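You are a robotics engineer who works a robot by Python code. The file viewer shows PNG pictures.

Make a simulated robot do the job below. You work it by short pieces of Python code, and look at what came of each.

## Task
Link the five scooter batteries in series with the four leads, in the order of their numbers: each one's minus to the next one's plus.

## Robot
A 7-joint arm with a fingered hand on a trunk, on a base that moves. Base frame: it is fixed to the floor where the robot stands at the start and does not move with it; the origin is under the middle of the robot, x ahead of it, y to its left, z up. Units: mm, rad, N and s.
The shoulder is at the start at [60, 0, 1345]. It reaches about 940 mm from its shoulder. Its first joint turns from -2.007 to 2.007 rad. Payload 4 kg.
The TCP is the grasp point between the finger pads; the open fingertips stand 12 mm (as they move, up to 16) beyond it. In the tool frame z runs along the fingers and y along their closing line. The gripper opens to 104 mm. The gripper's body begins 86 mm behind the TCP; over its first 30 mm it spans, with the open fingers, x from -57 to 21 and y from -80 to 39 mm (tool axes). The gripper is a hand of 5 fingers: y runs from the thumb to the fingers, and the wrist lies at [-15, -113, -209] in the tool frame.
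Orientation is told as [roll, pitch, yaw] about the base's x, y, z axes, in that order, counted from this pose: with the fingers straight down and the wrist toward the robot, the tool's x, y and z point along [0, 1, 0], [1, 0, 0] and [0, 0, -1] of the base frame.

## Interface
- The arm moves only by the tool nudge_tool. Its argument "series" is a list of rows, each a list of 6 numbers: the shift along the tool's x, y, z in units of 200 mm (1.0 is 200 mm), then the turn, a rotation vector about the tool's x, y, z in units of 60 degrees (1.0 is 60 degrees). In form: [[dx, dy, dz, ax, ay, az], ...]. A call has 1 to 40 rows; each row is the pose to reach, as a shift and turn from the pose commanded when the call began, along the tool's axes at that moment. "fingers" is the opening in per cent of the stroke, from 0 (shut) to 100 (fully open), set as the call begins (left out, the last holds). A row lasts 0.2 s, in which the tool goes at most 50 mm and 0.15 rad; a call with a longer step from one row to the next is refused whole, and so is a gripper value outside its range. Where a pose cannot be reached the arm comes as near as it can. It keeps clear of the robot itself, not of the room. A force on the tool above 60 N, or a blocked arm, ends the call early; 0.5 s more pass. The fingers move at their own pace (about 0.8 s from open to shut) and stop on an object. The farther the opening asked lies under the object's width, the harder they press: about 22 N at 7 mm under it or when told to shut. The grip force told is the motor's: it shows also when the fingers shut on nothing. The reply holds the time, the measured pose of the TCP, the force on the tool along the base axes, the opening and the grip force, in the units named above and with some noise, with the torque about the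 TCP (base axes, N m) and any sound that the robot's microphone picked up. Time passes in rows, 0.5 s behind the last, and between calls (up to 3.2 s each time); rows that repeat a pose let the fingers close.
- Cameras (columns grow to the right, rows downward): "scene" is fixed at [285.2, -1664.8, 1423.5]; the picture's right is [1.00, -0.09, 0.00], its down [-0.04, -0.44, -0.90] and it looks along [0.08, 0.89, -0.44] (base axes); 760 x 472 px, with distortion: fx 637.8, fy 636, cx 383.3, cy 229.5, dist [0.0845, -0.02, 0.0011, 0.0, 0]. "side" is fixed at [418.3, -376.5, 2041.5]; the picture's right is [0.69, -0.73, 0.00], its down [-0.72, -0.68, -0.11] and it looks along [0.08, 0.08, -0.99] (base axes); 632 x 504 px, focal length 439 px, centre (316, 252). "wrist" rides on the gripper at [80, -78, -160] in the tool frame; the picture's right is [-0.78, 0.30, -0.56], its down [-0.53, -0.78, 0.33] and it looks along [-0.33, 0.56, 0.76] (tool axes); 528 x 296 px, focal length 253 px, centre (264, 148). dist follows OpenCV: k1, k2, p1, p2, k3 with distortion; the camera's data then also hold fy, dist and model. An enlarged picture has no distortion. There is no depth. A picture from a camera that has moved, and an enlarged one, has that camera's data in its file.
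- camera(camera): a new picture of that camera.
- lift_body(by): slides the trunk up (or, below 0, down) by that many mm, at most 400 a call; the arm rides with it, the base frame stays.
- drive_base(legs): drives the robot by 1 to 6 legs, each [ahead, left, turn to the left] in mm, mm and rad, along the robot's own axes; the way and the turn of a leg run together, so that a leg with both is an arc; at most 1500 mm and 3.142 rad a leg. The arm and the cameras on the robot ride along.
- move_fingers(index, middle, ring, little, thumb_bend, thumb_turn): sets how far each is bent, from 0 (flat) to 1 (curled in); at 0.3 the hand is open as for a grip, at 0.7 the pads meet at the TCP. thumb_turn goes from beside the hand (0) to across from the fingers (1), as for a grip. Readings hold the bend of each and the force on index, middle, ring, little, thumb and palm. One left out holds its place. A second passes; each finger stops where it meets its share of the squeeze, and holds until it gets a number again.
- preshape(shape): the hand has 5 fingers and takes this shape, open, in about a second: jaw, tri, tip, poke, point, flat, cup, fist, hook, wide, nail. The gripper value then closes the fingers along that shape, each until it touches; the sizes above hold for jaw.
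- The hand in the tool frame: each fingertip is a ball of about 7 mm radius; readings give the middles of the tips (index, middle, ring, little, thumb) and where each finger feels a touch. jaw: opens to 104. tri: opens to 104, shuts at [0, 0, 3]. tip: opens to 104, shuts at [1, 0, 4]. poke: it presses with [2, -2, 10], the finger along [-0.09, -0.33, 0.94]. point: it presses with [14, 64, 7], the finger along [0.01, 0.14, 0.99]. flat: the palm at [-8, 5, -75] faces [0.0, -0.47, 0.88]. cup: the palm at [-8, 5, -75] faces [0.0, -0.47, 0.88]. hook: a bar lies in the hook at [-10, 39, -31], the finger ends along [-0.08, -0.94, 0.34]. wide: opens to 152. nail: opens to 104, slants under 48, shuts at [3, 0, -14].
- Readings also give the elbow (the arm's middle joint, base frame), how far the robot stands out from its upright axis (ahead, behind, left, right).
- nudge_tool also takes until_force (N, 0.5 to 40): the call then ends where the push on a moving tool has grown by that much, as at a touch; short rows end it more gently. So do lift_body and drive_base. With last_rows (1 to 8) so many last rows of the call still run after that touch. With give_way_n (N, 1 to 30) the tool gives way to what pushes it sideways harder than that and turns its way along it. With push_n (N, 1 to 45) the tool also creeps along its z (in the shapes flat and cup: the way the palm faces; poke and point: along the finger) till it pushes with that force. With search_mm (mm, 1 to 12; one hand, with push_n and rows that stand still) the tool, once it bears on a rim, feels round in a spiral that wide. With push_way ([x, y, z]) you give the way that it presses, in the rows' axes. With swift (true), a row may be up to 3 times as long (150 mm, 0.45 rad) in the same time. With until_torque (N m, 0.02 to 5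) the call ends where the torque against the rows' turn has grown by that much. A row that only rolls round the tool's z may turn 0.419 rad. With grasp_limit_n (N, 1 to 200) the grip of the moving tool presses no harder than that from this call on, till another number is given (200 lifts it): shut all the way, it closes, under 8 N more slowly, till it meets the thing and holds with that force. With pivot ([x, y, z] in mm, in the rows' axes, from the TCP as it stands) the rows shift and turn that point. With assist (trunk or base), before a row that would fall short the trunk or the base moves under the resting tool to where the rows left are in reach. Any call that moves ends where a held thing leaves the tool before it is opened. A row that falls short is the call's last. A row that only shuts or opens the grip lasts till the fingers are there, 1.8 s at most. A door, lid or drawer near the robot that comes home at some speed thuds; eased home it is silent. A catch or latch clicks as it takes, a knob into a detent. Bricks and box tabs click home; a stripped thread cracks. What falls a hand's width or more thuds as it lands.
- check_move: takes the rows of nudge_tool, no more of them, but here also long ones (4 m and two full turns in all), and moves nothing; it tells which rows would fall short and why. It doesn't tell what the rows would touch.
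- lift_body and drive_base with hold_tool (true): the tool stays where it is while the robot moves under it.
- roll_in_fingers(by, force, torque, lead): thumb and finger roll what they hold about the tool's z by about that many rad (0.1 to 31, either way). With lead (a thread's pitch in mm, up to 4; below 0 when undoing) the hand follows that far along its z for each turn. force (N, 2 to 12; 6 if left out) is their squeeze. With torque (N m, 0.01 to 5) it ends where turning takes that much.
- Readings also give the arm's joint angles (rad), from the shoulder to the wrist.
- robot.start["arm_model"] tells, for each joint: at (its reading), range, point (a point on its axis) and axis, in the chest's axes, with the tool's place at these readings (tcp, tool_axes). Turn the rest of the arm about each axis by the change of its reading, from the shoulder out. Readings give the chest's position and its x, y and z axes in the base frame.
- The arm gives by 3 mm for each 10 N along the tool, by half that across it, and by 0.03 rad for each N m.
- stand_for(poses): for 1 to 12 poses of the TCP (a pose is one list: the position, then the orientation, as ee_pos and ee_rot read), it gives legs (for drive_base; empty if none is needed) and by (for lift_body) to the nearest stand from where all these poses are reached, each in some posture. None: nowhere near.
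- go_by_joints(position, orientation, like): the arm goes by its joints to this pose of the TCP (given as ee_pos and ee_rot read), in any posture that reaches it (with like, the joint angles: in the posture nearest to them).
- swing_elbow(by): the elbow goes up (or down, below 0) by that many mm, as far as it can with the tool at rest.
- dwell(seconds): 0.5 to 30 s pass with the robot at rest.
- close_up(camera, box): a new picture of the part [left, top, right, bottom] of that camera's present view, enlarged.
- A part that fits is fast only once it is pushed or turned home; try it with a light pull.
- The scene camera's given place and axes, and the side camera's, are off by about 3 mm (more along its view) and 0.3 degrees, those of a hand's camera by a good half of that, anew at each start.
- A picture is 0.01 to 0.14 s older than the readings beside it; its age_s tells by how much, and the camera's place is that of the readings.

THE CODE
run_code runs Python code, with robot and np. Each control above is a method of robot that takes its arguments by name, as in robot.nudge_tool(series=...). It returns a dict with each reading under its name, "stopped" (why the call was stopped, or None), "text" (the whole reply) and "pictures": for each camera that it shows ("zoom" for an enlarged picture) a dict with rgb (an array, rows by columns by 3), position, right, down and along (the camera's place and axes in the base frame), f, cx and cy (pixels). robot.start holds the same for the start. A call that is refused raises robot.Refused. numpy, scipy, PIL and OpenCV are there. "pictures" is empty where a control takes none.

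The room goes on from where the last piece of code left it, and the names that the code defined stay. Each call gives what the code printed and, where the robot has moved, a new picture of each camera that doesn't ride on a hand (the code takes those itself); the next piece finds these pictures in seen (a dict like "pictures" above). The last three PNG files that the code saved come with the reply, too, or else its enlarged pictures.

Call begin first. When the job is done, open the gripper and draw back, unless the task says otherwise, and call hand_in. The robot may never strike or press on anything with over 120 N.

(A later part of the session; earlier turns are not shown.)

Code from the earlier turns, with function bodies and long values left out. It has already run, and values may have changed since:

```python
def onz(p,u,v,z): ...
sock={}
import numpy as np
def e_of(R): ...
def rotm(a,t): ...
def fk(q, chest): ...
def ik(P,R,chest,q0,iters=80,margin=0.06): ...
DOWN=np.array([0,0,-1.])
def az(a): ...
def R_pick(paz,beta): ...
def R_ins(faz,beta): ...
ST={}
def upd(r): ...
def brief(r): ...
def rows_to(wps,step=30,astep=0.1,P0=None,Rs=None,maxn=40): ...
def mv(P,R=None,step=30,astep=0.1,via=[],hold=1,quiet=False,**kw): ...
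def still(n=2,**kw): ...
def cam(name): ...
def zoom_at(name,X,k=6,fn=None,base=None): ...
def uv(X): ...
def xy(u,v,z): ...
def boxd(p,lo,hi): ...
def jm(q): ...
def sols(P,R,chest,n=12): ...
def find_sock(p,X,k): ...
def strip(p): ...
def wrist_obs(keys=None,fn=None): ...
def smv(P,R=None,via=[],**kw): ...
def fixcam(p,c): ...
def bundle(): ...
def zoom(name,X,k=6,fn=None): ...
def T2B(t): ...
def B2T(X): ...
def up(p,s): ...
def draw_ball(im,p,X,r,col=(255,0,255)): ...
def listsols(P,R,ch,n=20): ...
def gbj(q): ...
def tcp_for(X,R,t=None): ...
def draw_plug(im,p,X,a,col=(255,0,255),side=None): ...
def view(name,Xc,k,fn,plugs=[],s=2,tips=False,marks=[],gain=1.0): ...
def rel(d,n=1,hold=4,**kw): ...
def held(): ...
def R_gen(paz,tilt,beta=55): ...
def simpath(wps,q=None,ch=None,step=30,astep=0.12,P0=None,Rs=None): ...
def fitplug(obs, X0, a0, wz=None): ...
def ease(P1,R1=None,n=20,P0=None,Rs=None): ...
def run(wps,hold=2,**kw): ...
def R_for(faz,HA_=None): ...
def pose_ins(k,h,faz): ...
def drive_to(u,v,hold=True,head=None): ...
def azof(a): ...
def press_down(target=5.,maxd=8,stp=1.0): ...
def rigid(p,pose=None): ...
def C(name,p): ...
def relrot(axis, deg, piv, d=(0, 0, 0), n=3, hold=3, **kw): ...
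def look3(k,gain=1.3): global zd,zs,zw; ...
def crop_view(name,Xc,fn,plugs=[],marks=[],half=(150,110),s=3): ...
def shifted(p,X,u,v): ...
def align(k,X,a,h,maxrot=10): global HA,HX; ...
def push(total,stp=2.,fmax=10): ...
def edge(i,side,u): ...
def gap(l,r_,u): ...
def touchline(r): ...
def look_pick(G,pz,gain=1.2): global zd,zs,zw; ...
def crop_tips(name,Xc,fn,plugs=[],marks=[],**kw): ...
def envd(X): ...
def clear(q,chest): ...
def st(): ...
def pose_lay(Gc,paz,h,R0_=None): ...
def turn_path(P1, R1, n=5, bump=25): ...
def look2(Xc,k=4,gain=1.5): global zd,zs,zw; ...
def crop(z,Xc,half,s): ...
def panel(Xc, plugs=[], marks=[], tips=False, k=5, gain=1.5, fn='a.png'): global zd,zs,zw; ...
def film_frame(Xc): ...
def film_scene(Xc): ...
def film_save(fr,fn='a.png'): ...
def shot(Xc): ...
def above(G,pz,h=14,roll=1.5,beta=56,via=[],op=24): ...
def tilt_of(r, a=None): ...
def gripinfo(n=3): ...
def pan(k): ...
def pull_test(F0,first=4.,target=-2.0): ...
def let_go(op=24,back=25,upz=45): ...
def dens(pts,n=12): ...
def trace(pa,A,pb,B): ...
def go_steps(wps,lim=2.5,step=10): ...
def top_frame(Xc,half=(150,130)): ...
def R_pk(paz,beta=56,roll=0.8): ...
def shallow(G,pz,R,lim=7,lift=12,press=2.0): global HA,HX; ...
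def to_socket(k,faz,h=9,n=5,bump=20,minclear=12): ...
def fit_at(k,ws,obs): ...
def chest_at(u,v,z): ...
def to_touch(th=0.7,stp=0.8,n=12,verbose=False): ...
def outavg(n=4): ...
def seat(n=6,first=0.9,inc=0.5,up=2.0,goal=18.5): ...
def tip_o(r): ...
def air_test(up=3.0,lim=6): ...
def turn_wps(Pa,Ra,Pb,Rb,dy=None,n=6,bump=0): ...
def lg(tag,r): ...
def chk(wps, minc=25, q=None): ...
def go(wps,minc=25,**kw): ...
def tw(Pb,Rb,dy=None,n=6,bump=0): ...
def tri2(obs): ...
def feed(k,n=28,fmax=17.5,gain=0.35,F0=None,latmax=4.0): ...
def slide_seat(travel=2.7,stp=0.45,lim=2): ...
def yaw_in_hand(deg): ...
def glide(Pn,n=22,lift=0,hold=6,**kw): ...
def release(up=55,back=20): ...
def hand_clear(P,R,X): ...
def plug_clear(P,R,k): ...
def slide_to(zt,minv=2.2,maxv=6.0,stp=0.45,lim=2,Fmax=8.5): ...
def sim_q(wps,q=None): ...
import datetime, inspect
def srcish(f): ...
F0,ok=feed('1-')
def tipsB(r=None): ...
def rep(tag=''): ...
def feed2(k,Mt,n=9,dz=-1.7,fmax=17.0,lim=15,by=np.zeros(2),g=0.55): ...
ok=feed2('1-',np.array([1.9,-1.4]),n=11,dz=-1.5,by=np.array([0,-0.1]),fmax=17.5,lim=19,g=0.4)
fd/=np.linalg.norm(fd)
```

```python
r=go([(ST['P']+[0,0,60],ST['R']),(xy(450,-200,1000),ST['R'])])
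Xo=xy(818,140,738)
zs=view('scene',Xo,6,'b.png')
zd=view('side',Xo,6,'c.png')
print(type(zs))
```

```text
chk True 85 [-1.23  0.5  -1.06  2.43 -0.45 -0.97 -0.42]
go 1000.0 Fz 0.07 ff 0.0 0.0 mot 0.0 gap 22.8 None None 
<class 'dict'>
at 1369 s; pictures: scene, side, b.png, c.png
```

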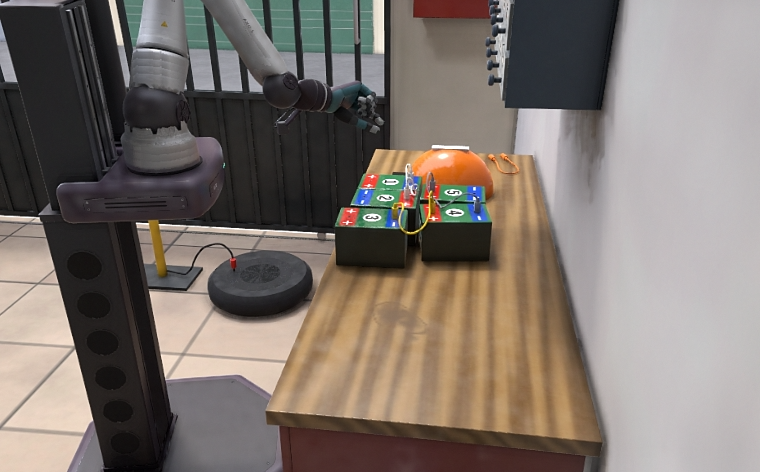

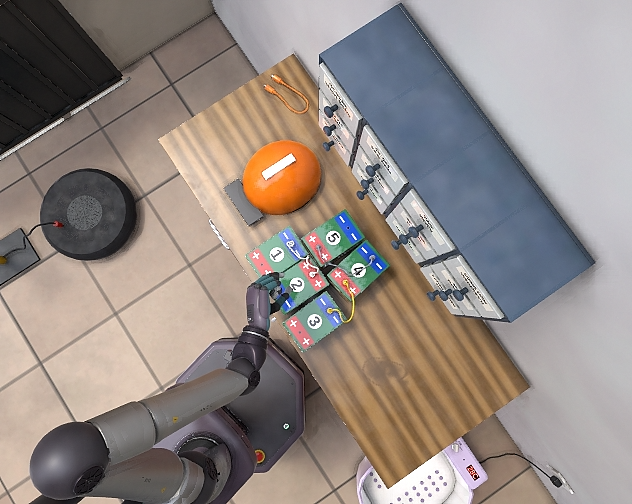

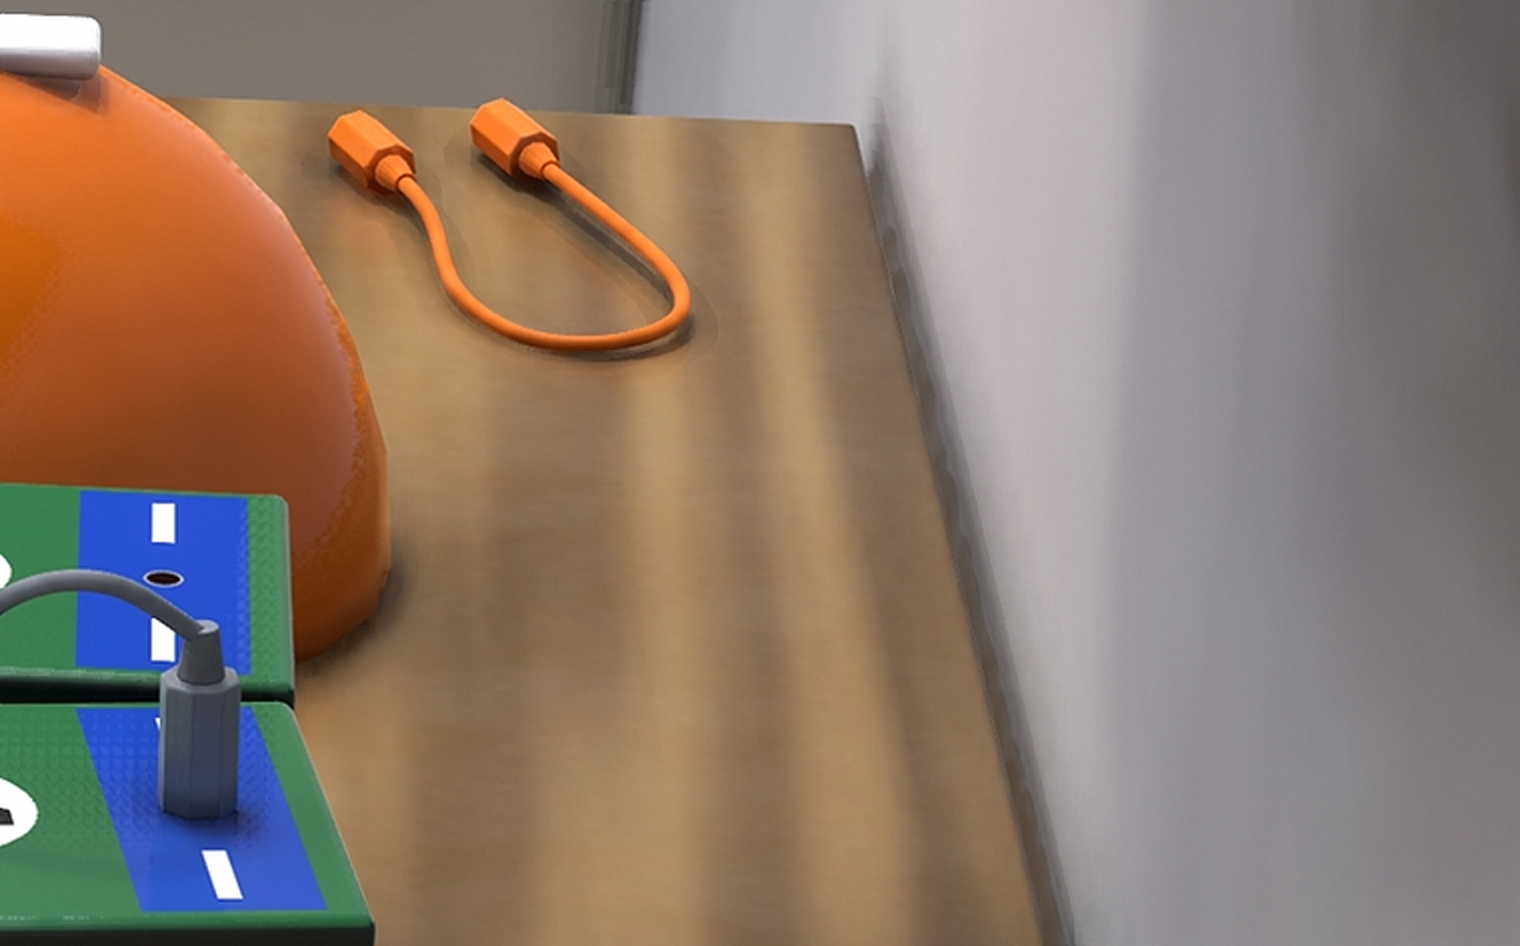

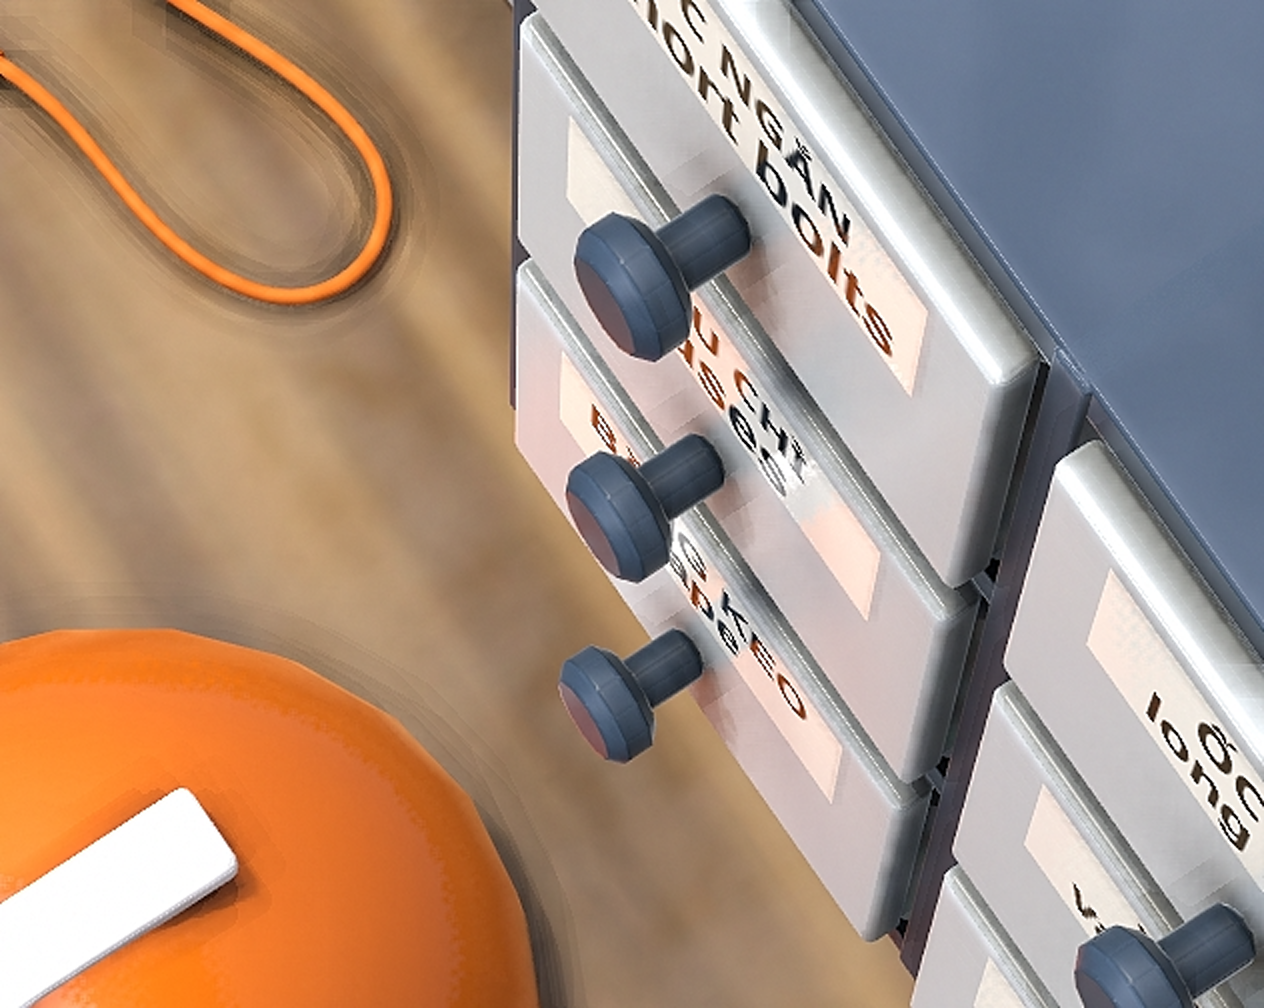

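```python
Xo=np.array([818,183,738.])
zs=view('scene',Xo,6,'b.png')
zd=view('side',Xo,6,'c.png')
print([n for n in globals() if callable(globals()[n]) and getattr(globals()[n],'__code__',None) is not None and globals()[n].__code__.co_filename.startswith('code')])
print(ST['r']['stands out'],ST['r']['robot x, y, heading'])
```

```text
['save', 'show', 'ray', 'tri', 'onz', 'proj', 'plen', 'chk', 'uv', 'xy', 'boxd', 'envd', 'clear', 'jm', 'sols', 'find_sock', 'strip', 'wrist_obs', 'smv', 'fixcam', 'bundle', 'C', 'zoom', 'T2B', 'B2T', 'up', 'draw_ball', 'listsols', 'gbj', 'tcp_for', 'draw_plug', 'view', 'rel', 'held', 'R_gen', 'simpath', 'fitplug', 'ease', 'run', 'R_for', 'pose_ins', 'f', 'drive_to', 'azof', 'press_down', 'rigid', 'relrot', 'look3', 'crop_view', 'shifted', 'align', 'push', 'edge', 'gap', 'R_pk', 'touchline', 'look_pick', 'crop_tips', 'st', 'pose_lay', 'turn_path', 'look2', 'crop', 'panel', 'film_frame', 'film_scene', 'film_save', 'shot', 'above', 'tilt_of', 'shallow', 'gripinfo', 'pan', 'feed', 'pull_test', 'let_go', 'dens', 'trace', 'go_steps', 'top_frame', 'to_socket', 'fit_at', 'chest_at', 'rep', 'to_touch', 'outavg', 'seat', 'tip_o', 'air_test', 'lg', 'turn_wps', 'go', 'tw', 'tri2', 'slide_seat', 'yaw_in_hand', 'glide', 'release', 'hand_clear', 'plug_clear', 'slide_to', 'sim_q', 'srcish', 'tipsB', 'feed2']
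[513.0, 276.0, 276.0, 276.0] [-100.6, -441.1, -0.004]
at 1369 s; pictures: b.png, c.png
```

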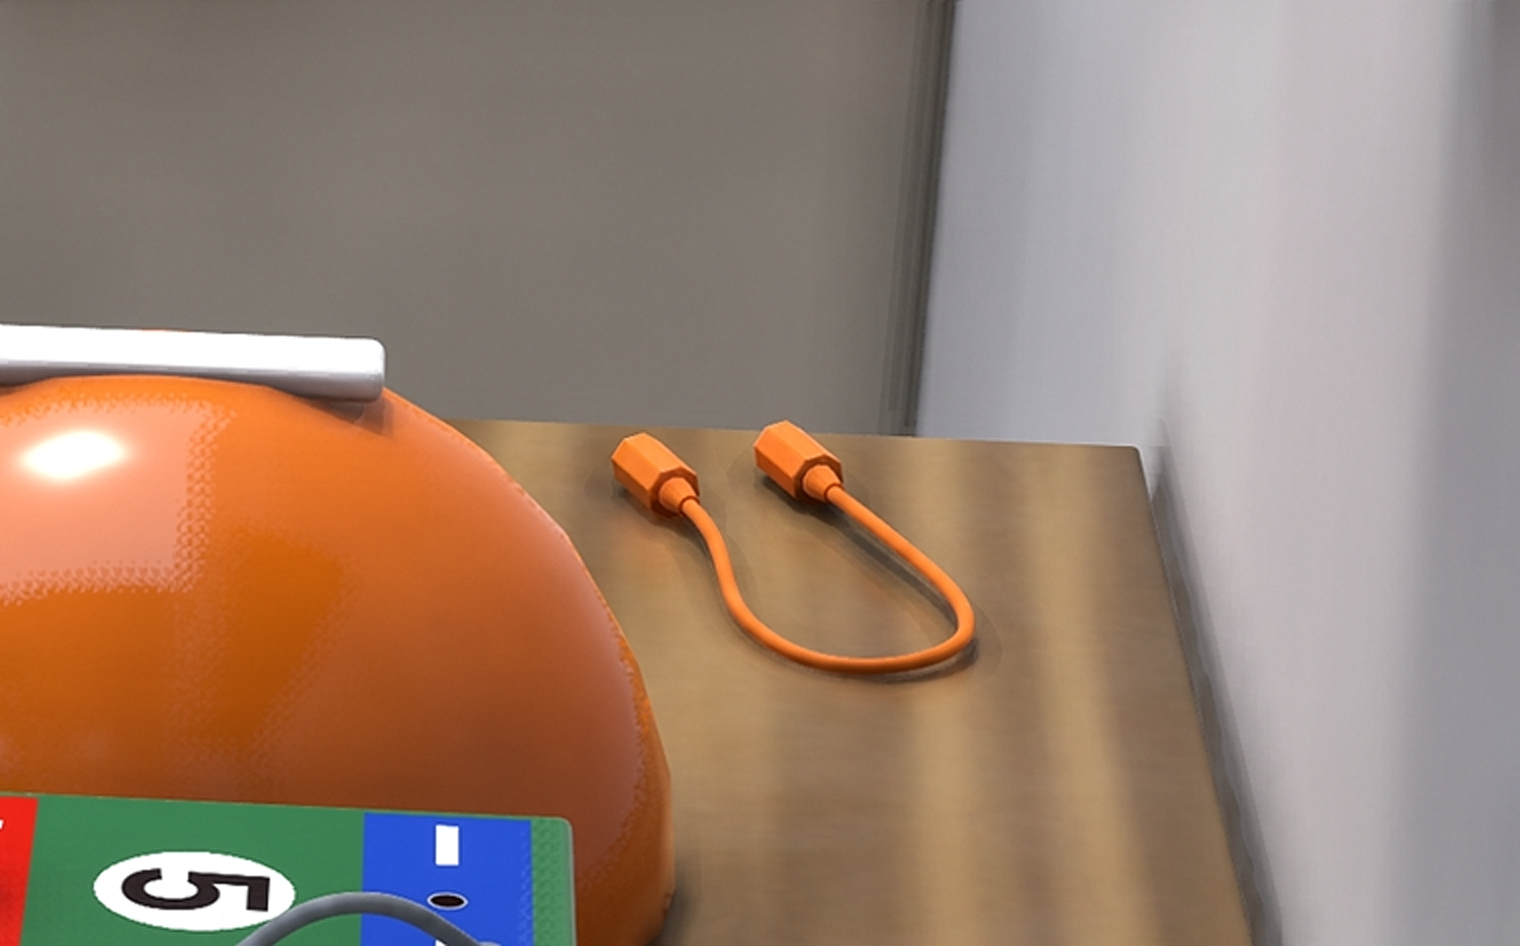

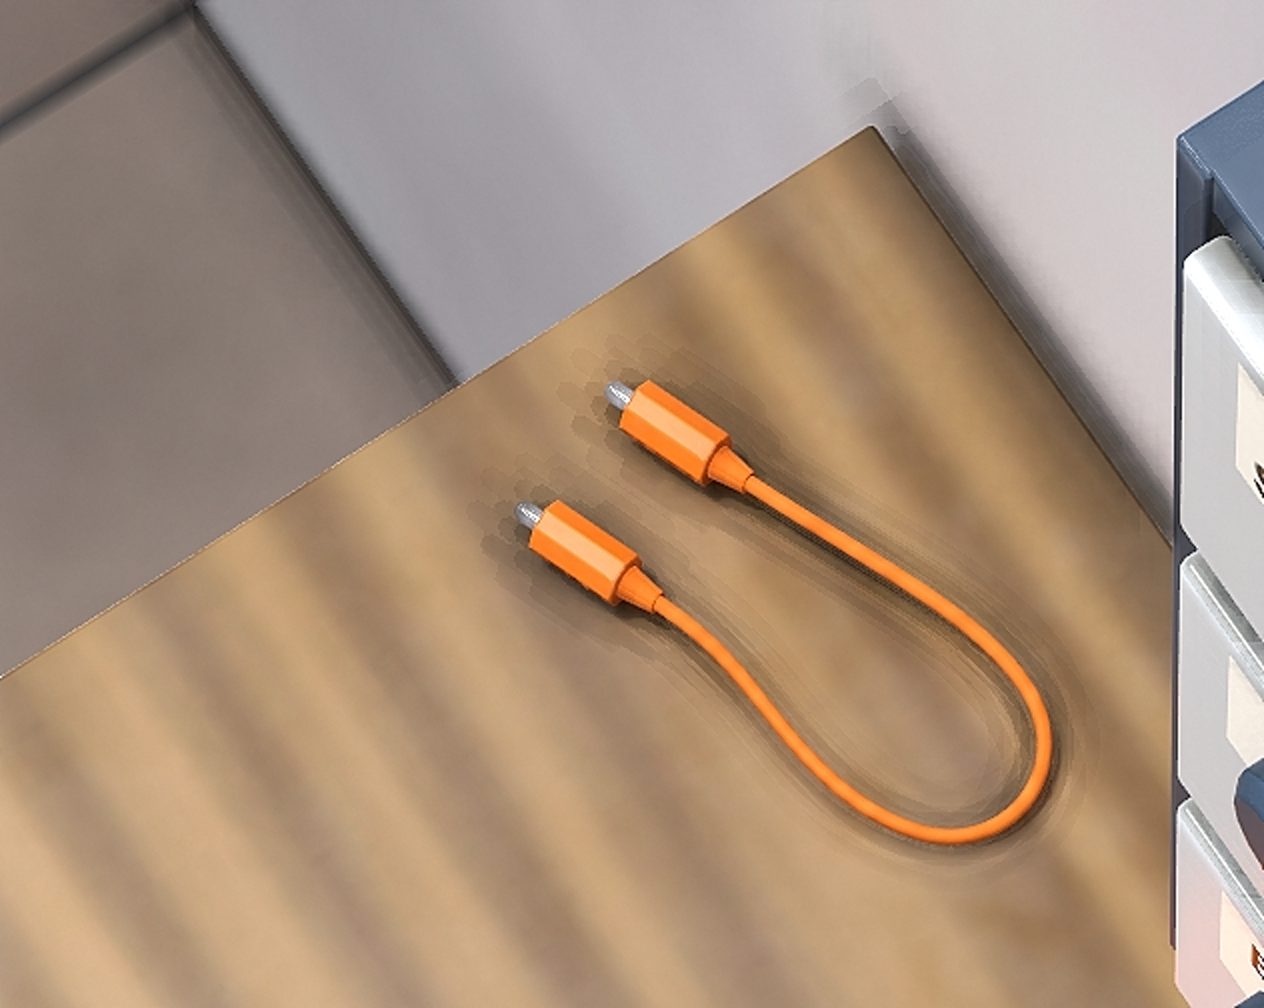

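```python
O1,a1=fitplug([(zd,518,506,22.5),(zd,659,603,-22),(zs,688,505,-22)],np.array([798,181,738.]),az(98))
O2,a2=fitplug([(zd,608,386,22.5),(zd,749,482,-22),(zs,835,492,-22)],np.array([838,186,738.]),az(98))
print(O1,uv(O1),a1,azof(a1)); print(O2,uv(O2),a2,azof(a2))
cordpx=[(659,603),(720,655),(780,730),(850,797),(950,836),(1020,805),(1045,740),(1010,668),(940,602),(850,545),(749,482)]
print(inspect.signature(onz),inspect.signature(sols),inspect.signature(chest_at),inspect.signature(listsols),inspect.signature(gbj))
pts=np.array([onz(zd,u_,v_,733) for u_,v_ in cordpx]); print(uv(pts[0]),uv(pts[4]),uv(pts[6]),np.linalg.norm(np.diff(pts,axis=0),axis=1).sum())
sd=C(robot.camera(camera='side')['pictures']['side'],'side') if False else None
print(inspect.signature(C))
srcish(sols); srcish(chest_at); srcish(drive_to); srcish(envd)
```

```text
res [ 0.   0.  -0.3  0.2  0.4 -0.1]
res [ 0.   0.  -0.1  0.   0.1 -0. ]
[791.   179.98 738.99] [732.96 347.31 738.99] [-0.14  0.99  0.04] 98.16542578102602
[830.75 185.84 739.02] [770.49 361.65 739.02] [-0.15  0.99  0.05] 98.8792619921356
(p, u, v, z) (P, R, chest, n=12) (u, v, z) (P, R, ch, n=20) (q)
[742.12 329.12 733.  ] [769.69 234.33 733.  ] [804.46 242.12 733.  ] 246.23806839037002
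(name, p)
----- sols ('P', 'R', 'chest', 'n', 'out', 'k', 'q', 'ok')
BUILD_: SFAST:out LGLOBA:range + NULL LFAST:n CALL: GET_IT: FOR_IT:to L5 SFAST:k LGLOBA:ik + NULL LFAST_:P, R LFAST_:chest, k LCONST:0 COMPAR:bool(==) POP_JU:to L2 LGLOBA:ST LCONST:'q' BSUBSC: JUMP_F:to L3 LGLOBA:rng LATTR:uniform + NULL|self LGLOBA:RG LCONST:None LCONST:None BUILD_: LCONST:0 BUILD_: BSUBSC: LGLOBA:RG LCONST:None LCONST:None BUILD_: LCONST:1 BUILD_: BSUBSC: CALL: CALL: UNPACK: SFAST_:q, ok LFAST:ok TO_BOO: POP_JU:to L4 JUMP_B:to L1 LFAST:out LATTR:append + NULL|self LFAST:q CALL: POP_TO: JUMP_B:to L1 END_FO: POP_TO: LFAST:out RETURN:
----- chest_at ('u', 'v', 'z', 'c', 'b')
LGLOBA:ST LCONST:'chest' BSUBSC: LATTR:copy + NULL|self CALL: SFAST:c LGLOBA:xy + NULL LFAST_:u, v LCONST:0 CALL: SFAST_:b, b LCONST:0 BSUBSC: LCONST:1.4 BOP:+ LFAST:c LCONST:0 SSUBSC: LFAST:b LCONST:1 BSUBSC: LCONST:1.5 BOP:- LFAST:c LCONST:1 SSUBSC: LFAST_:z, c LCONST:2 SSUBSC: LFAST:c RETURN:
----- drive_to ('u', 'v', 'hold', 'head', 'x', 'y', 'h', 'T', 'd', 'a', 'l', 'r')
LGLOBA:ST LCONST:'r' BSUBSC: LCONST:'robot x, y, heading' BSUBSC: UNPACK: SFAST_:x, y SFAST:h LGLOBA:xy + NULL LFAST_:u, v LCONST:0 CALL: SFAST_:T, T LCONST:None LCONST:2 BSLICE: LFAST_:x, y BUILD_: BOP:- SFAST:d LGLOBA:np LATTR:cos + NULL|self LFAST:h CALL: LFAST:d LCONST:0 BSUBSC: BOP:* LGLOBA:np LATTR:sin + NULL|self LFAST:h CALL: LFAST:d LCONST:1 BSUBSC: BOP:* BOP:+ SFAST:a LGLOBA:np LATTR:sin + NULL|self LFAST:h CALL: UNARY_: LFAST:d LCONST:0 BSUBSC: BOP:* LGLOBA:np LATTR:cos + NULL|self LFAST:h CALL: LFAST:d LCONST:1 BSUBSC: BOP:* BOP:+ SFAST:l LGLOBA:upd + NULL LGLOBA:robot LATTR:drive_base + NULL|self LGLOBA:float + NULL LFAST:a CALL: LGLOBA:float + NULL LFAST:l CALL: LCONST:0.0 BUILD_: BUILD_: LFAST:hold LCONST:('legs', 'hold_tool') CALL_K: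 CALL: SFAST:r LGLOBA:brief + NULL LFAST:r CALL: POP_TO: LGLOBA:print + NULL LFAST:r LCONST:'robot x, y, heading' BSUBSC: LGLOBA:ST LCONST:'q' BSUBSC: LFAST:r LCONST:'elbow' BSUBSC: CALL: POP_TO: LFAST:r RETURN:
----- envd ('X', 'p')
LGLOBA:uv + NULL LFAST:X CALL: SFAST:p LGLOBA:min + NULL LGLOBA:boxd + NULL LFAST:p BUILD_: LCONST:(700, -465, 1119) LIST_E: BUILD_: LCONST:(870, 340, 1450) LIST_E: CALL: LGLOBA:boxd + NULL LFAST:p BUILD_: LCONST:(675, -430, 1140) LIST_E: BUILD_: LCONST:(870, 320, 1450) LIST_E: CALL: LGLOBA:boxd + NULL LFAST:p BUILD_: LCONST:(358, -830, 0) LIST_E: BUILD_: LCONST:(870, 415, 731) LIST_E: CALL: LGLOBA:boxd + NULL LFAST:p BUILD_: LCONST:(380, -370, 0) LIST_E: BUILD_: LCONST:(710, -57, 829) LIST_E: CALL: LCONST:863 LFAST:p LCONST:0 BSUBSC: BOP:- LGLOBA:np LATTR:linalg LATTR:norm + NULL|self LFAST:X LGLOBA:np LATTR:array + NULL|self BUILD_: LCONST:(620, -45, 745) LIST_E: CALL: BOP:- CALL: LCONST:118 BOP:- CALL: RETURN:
at 1369 s; pictures: none, as the robot has not moved
```

```python
sd=C('side',seen['side'])
for nm,(a_,b_,z_) in dict(tyre_c=(88,213,70),tyre_near=(110,257,50),tyre_r=(137,213,50),pump=(37,265,10),pump2=(0,290,10)).items():
    print(nm,uv(onz(sd,a_,b_,z_)))
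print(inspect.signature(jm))
for beta in (56,70,90):
  R=R_pk(98.2,beta,0.8); P=tcp_for(O1,R)
  for v in (-50,50,150,250):
    for zc in (950,1083,1200):
        ch=chest_at(0,v,zc)
        S=sols(P,R,ch,n=10)
        if not S: print(beta,v,zc,'none'); continue
        best=max(S,key=lambda q:min(clear(q,ch)[0] if np.ndim(clear(q,ch)) else clear(q,ch),60)+100*min(jm(q),0.4))
        print(beta,v,zc,len(S),np.round(best,2),clear(best,ch),round(jm(best),2))
```

```text
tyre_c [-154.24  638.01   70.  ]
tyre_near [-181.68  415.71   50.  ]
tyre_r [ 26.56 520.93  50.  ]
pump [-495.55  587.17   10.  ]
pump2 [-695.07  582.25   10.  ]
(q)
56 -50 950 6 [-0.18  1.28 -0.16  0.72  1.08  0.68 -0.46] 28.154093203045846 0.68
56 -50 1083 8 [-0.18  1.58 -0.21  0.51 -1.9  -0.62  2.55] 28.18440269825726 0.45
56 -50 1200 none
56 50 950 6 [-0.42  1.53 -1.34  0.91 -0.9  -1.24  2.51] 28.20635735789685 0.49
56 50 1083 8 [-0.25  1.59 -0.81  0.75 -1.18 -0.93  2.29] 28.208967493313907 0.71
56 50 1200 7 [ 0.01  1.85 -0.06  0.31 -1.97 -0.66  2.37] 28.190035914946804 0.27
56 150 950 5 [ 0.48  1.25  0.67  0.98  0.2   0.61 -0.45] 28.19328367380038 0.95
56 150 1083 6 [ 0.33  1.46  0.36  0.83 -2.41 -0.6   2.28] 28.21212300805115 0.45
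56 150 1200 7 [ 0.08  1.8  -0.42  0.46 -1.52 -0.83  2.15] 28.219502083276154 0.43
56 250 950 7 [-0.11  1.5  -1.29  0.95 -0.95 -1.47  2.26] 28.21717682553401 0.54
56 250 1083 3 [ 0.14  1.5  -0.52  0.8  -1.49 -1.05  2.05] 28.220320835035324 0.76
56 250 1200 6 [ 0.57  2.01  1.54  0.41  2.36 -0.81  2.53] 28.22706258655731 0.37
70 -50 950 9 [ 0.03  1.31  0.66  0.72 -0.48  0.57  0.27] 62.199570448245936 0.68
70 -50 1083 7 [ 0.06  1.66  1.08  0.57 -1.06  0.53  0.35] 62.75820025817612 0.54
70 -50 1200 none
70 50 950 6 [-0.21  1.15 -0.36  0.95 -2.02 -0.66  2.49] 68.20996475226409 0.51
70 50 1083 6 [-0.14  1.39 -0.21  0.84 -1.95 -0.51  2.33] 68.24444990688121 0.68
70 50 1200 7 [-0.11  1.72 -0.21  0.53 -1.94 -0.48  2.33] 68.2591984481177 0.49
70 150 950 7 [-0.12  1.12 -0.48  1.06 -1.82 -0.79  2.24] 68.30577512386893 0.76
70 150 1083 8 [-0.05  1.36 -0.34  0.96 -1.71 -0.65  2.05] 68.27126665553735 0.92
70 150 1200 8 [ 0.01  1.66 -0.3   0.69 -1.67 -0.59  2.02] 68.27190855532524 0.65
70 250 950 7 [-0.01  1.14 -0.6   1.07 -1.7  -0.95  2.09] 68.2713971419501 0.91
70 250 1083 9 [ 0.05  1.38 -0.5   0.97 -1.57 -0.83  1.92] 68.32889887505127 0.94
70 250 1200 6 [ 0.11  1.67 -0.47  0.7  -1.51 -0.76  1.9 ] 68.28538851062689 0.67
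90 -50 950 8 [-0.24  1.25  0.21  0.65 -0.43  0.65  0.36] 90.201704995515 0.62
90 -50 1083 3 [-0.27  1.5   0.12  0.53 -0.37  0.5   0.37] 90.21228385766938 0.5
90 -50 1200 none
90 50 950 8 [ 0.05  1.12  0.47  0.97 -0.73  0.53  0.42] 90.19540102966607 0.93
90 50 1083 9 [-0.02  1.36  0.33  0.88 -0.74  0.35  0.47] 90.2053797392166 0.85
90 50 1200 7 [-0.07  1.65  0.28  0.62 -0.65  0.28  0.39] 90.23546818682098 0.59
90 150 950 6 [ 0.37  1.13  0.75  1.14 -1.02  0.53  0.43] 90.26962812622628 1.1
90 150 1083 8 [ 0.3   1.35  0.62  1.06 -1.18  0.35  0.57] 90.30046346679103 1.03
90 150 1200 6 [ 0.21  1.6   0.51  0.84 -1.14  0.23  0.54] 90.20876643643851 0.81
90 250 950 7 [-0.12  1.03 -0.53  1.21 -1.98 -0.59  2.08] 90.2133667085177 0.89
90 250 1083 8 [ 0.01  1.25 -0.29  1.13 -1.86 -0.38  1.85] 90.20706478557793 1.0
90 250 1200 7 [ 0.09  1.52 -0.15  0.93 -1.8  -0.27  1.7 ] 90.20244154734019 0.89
at 1369 s; pictures: none, as the robot has not moved
```

```python
Ro=R_pk(98.2,90,0.8)
w=tw(xy(480,-230,1000),Ro,n=8,bump=10)
print(sim_q(w))
r=go(w,fingers=24,grasp_limit_n=200)
r=upd(robot.swing_elbow(by=120)); print(ST['q'],r['elbow'],r['stands out'])
r=drive_to(0,50,hold=False)
print(uv(ST['P']),ST['chest'])
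```

```text
(True, 189, np.float64(0.03), array([-0.51,  0.24, -0.34,  2.  ,  0.14,  0.28, -0.05]))
chk True 189 [-0.51  0.24 -0.34  2.    0.14  0.28 -0.05]
go 999.6 Fz -0.29 ff 0.0 0.0 mot 0.0 gap 24.2 None None 
[-0.57  0.24 -0.39  2.    0.19  0.28 -0.09] [32.9, -395.8, 1424.7] [561.0, 276.0, 276.0, 276.0]
pos [527.5, 166.1, 999.7] rot [0.002, 0.01, 0.148] F [0.2, 0.6, 0.0] gap 24.2 ff 0.0 stop None
[13.1, 56.4, -0.001] [-0.57  0.24 -0.39  2.    0.18  0.28 -0.09] [143.1, 100.8, 1421.8]
[478.8  276.58 999.7 ] [  13.9   55.  1083.9    0. ]
at 1376 s; pictures: scene, side
```

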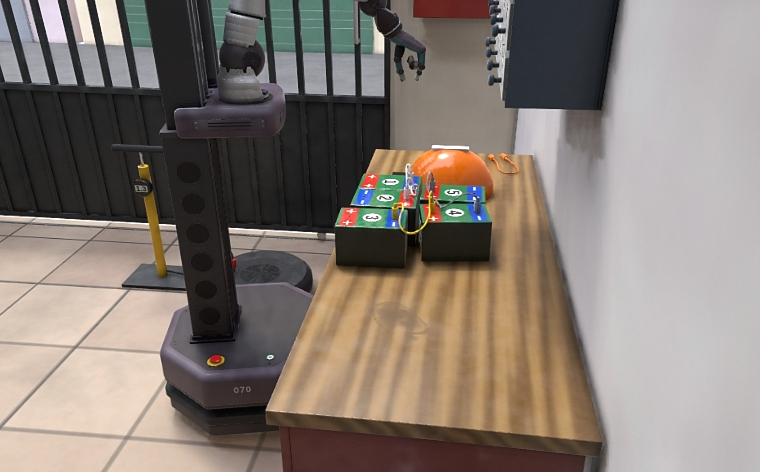

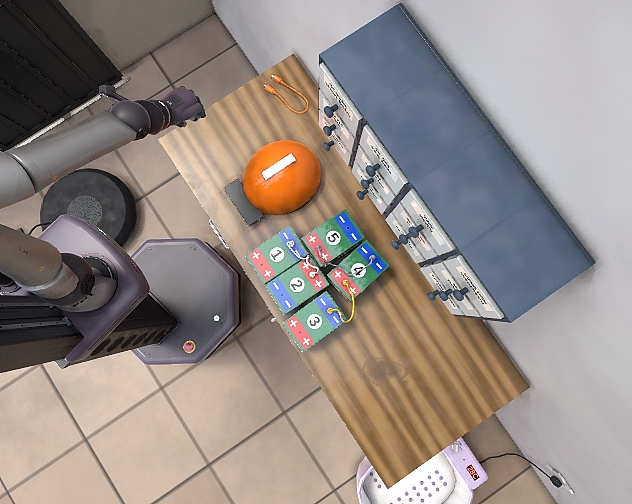

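```python
Po=tcp_for(O1,Ro); print(Po)
w=[(xy(520,335,800),Ro),(np.r_[Po[:2],785]-az(-12.5)*80,Ro),(np.r_[Po[:2],760],Ro)]
print(sim_q(w))
r=go(w)
print(ST['q'],ST['P']-Po,r['elbow'],ST['chest'])
panel(O1,[(O1,az(98.2))],tips=True)
```

```text
[791.09 179.69 742.59]
(True, 105, np.float64(0.0), array([-0.21,  1.29, -0.13,  0.92,  0.28,  0.3 , -0.17]))
chk True 105 [-0.21  1.29 -0.13  0.92  0.28  0.3  -0.17]
go 760.6 Fz -0.49 ff 0.0 0.0 mot 0.0 gap 24.2 None None 
[-0.2   1.29 -0.12  0.92  0.25  0.3  -0.14] [-1.29 -0.09 18.01] [400.0, 121.5, 1178.9] [  13.8   54.3 1082.5    0. ]
at 1380 s; pictures: scene, side, a.png
```

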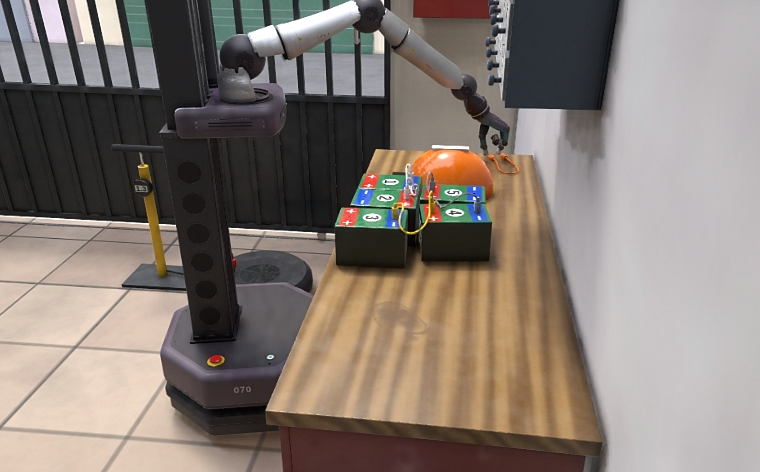

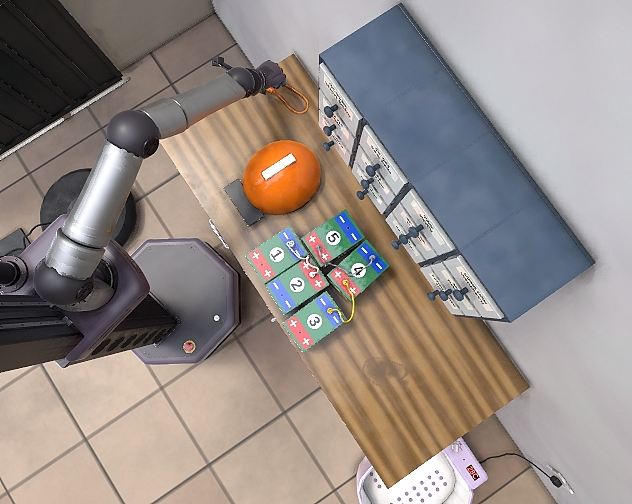

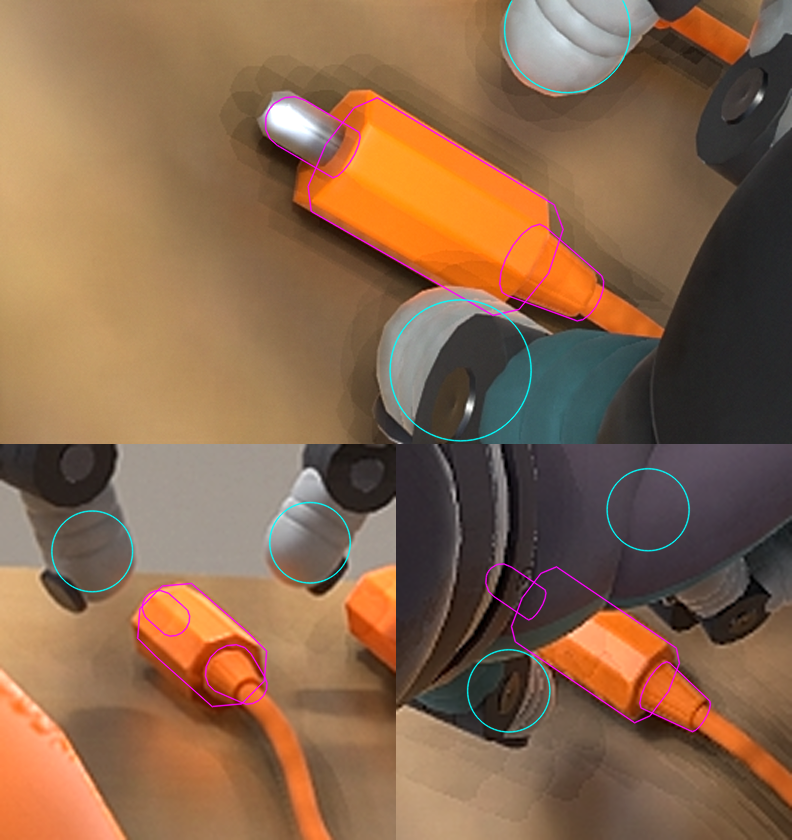

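```python
F0=np.array(still(4)['mean force'])
r=rel([0,0.5,-13.5],n=2); print(ST['P'])
r=to_touch(th=1.5); print(ST['P'],ST['r']['mean force'])
r=still(7,fingers=0,grasp_limit_n=9)
print(ST['P'],r['finger_gap'],r['finger_force'],r['finger forces'],r['mean force'],tip_o(r))
panel(O1,[(O1,az(98.2))],tips=True)
```

```text
[790.7 180.  746.5]
[791.5 180.7 742.5] [0.08, -1.45, 1.61]
[791.3 181.2 742.5] 9.4 9.1 [11.5, 0.0, 0.0, 0.0, 8.3, 0.1] [0.5, 0.11, 2.52] (3.6, 17.9)
at 1389 s; pictures: scene, side, a.png
```

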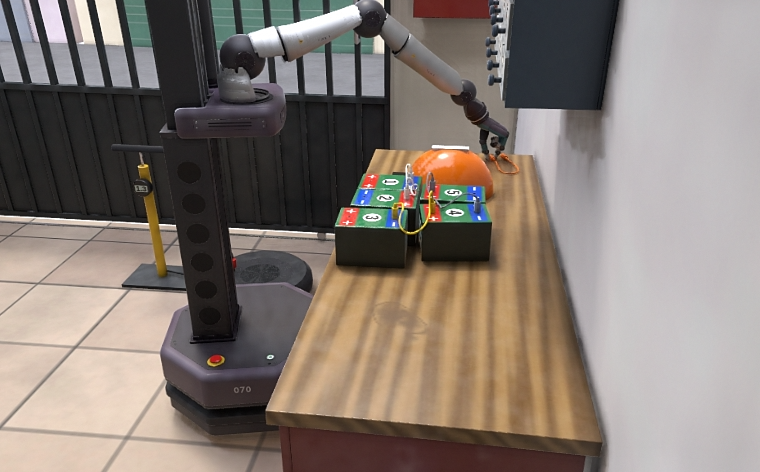

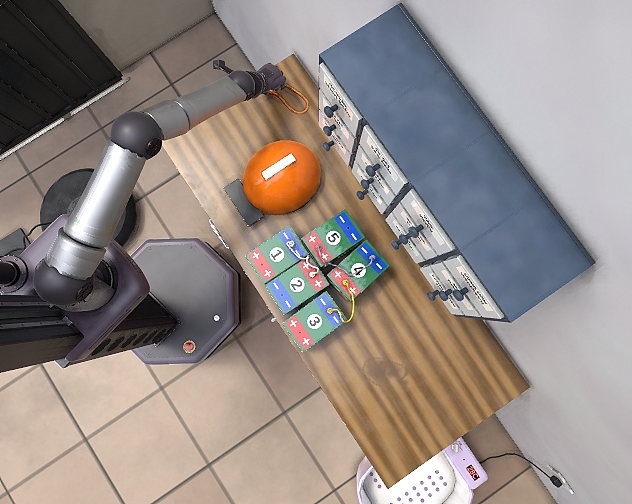

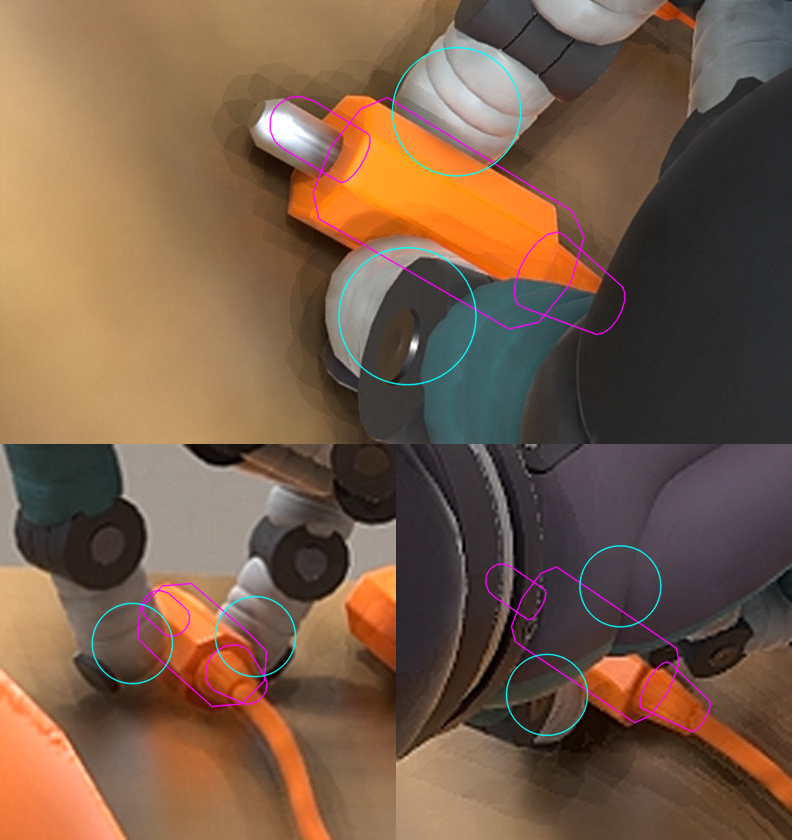

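```python
HA=ST['R'].T@az(98.2); HX=ST['R'].T@(np.r_[O1[:2],738.2]-ST['P'])+HA*0.8; print(HA,HX)
def gi(tag=''):
    r=ST['r']; print(tag,np.round(uv(ST['P']),1),'gap',r['finger_gap'],'mot',r['finger_force'],'ff',r['finger forces'][0],r['finger forces'][4],'F',r.get('mean force'),tip_o(r),r['touch'][0] if 'touch' in r else '',r['touch'][4] if 'touch' in r else '',r['stopped'])
r=rel([0,0,13],n=3); gi()
for i in range(3):
    r=still(10); gi()
X,a=held()
panel(X,[(X,a)],tips=True)
```

```text
[ 1. -0.  0.] [-0.38 -0.42  4.3 ]
 [731.9 348.  755.7] gap 9.4 mot 9.3 ff 8.3 8.1 F [-0.03, -0.22, -0.09] (4.4, 15.9) [0.6, 7.5, 4.7] [-0.4, -8.4, 4.2] None
 [731.9 348.  755.6] gap 9.4 mot 9.2 ff 8.3 8.2 F [0.23, 0.21, -0.27] (3.9, 15.2) [1.3, 6.8, 4.2] [-0.4, -8.3, 3.6] None
 [731.9 348.  755.6] gap 9.4 mot 9.1 ff 8.4 8.1 F [0.06, 0.1, -0.17] (4.3, 15.1) [0.8, 6.7, 5.1] [-0.5, -8.3, 3.5] None
 [731.9 348.  755.6] gap 9.4 mot 9.0 ff 8.4 8.1 F [0.12, 0.03, -0.19] (4.1, 15.8) [1.9, 7.0, 4.7] [-1.0, -8.5, 3.6] None
at 1397 s; pictures: scene, side, a.png
```

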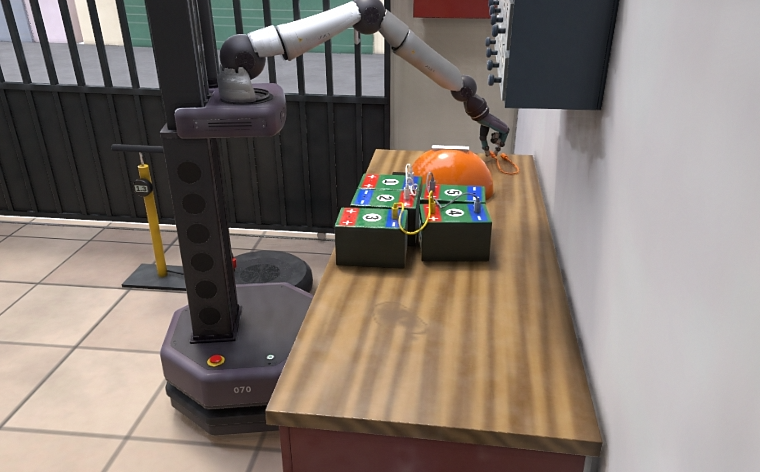

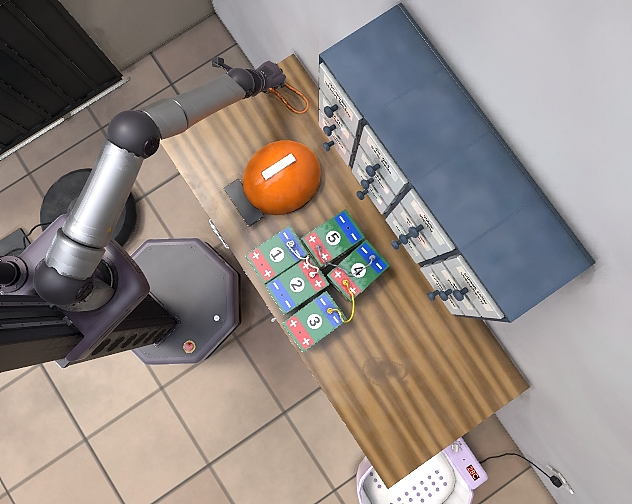

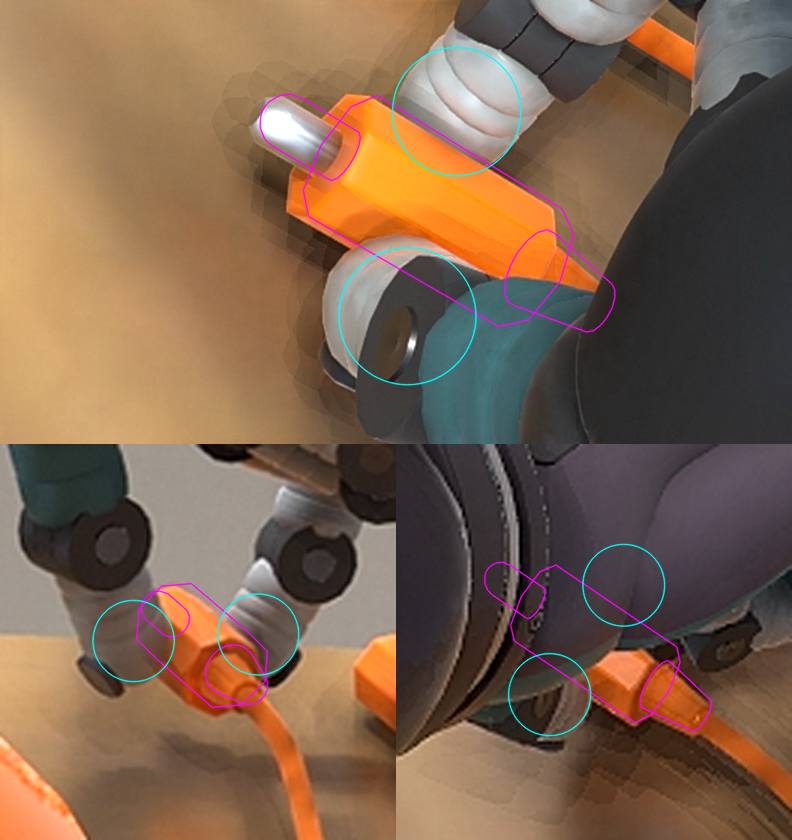

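```python
Rg=R_pk(85,90,0.8)
w=[(xy(680,340,775),ST['R']),(xy(590,325,810),Rg),(xy(500,300,860),Rg)]
r=go(w,step=14); gi()
view('side',xy(600,250,750),2.6,'b.png')
view('scene',xy(600,280,820),3.5,'c.png')
```

```text
chk True 108 [-0.7   0.67 -0.46  1.97  0.4  -0.02  0.09]
go 859.8 Fz 0.01 ff 8.3 8.2 mot 8.7 gap 8.2 [0.9, 7.1, 4.5] [1.1, -6.7, 4.1] 
 [499.  298.9 859.8] gap 8.2 mot 8.7 ff 8.3 8.2 F [-0.76, -0.19, 0.01] (4.3, 13.8) [0.9, 7.1, 4.5] [1.1, -6.7, 4.1] None
at 1401 s; pictures: scene, side, b.png, c.png
```

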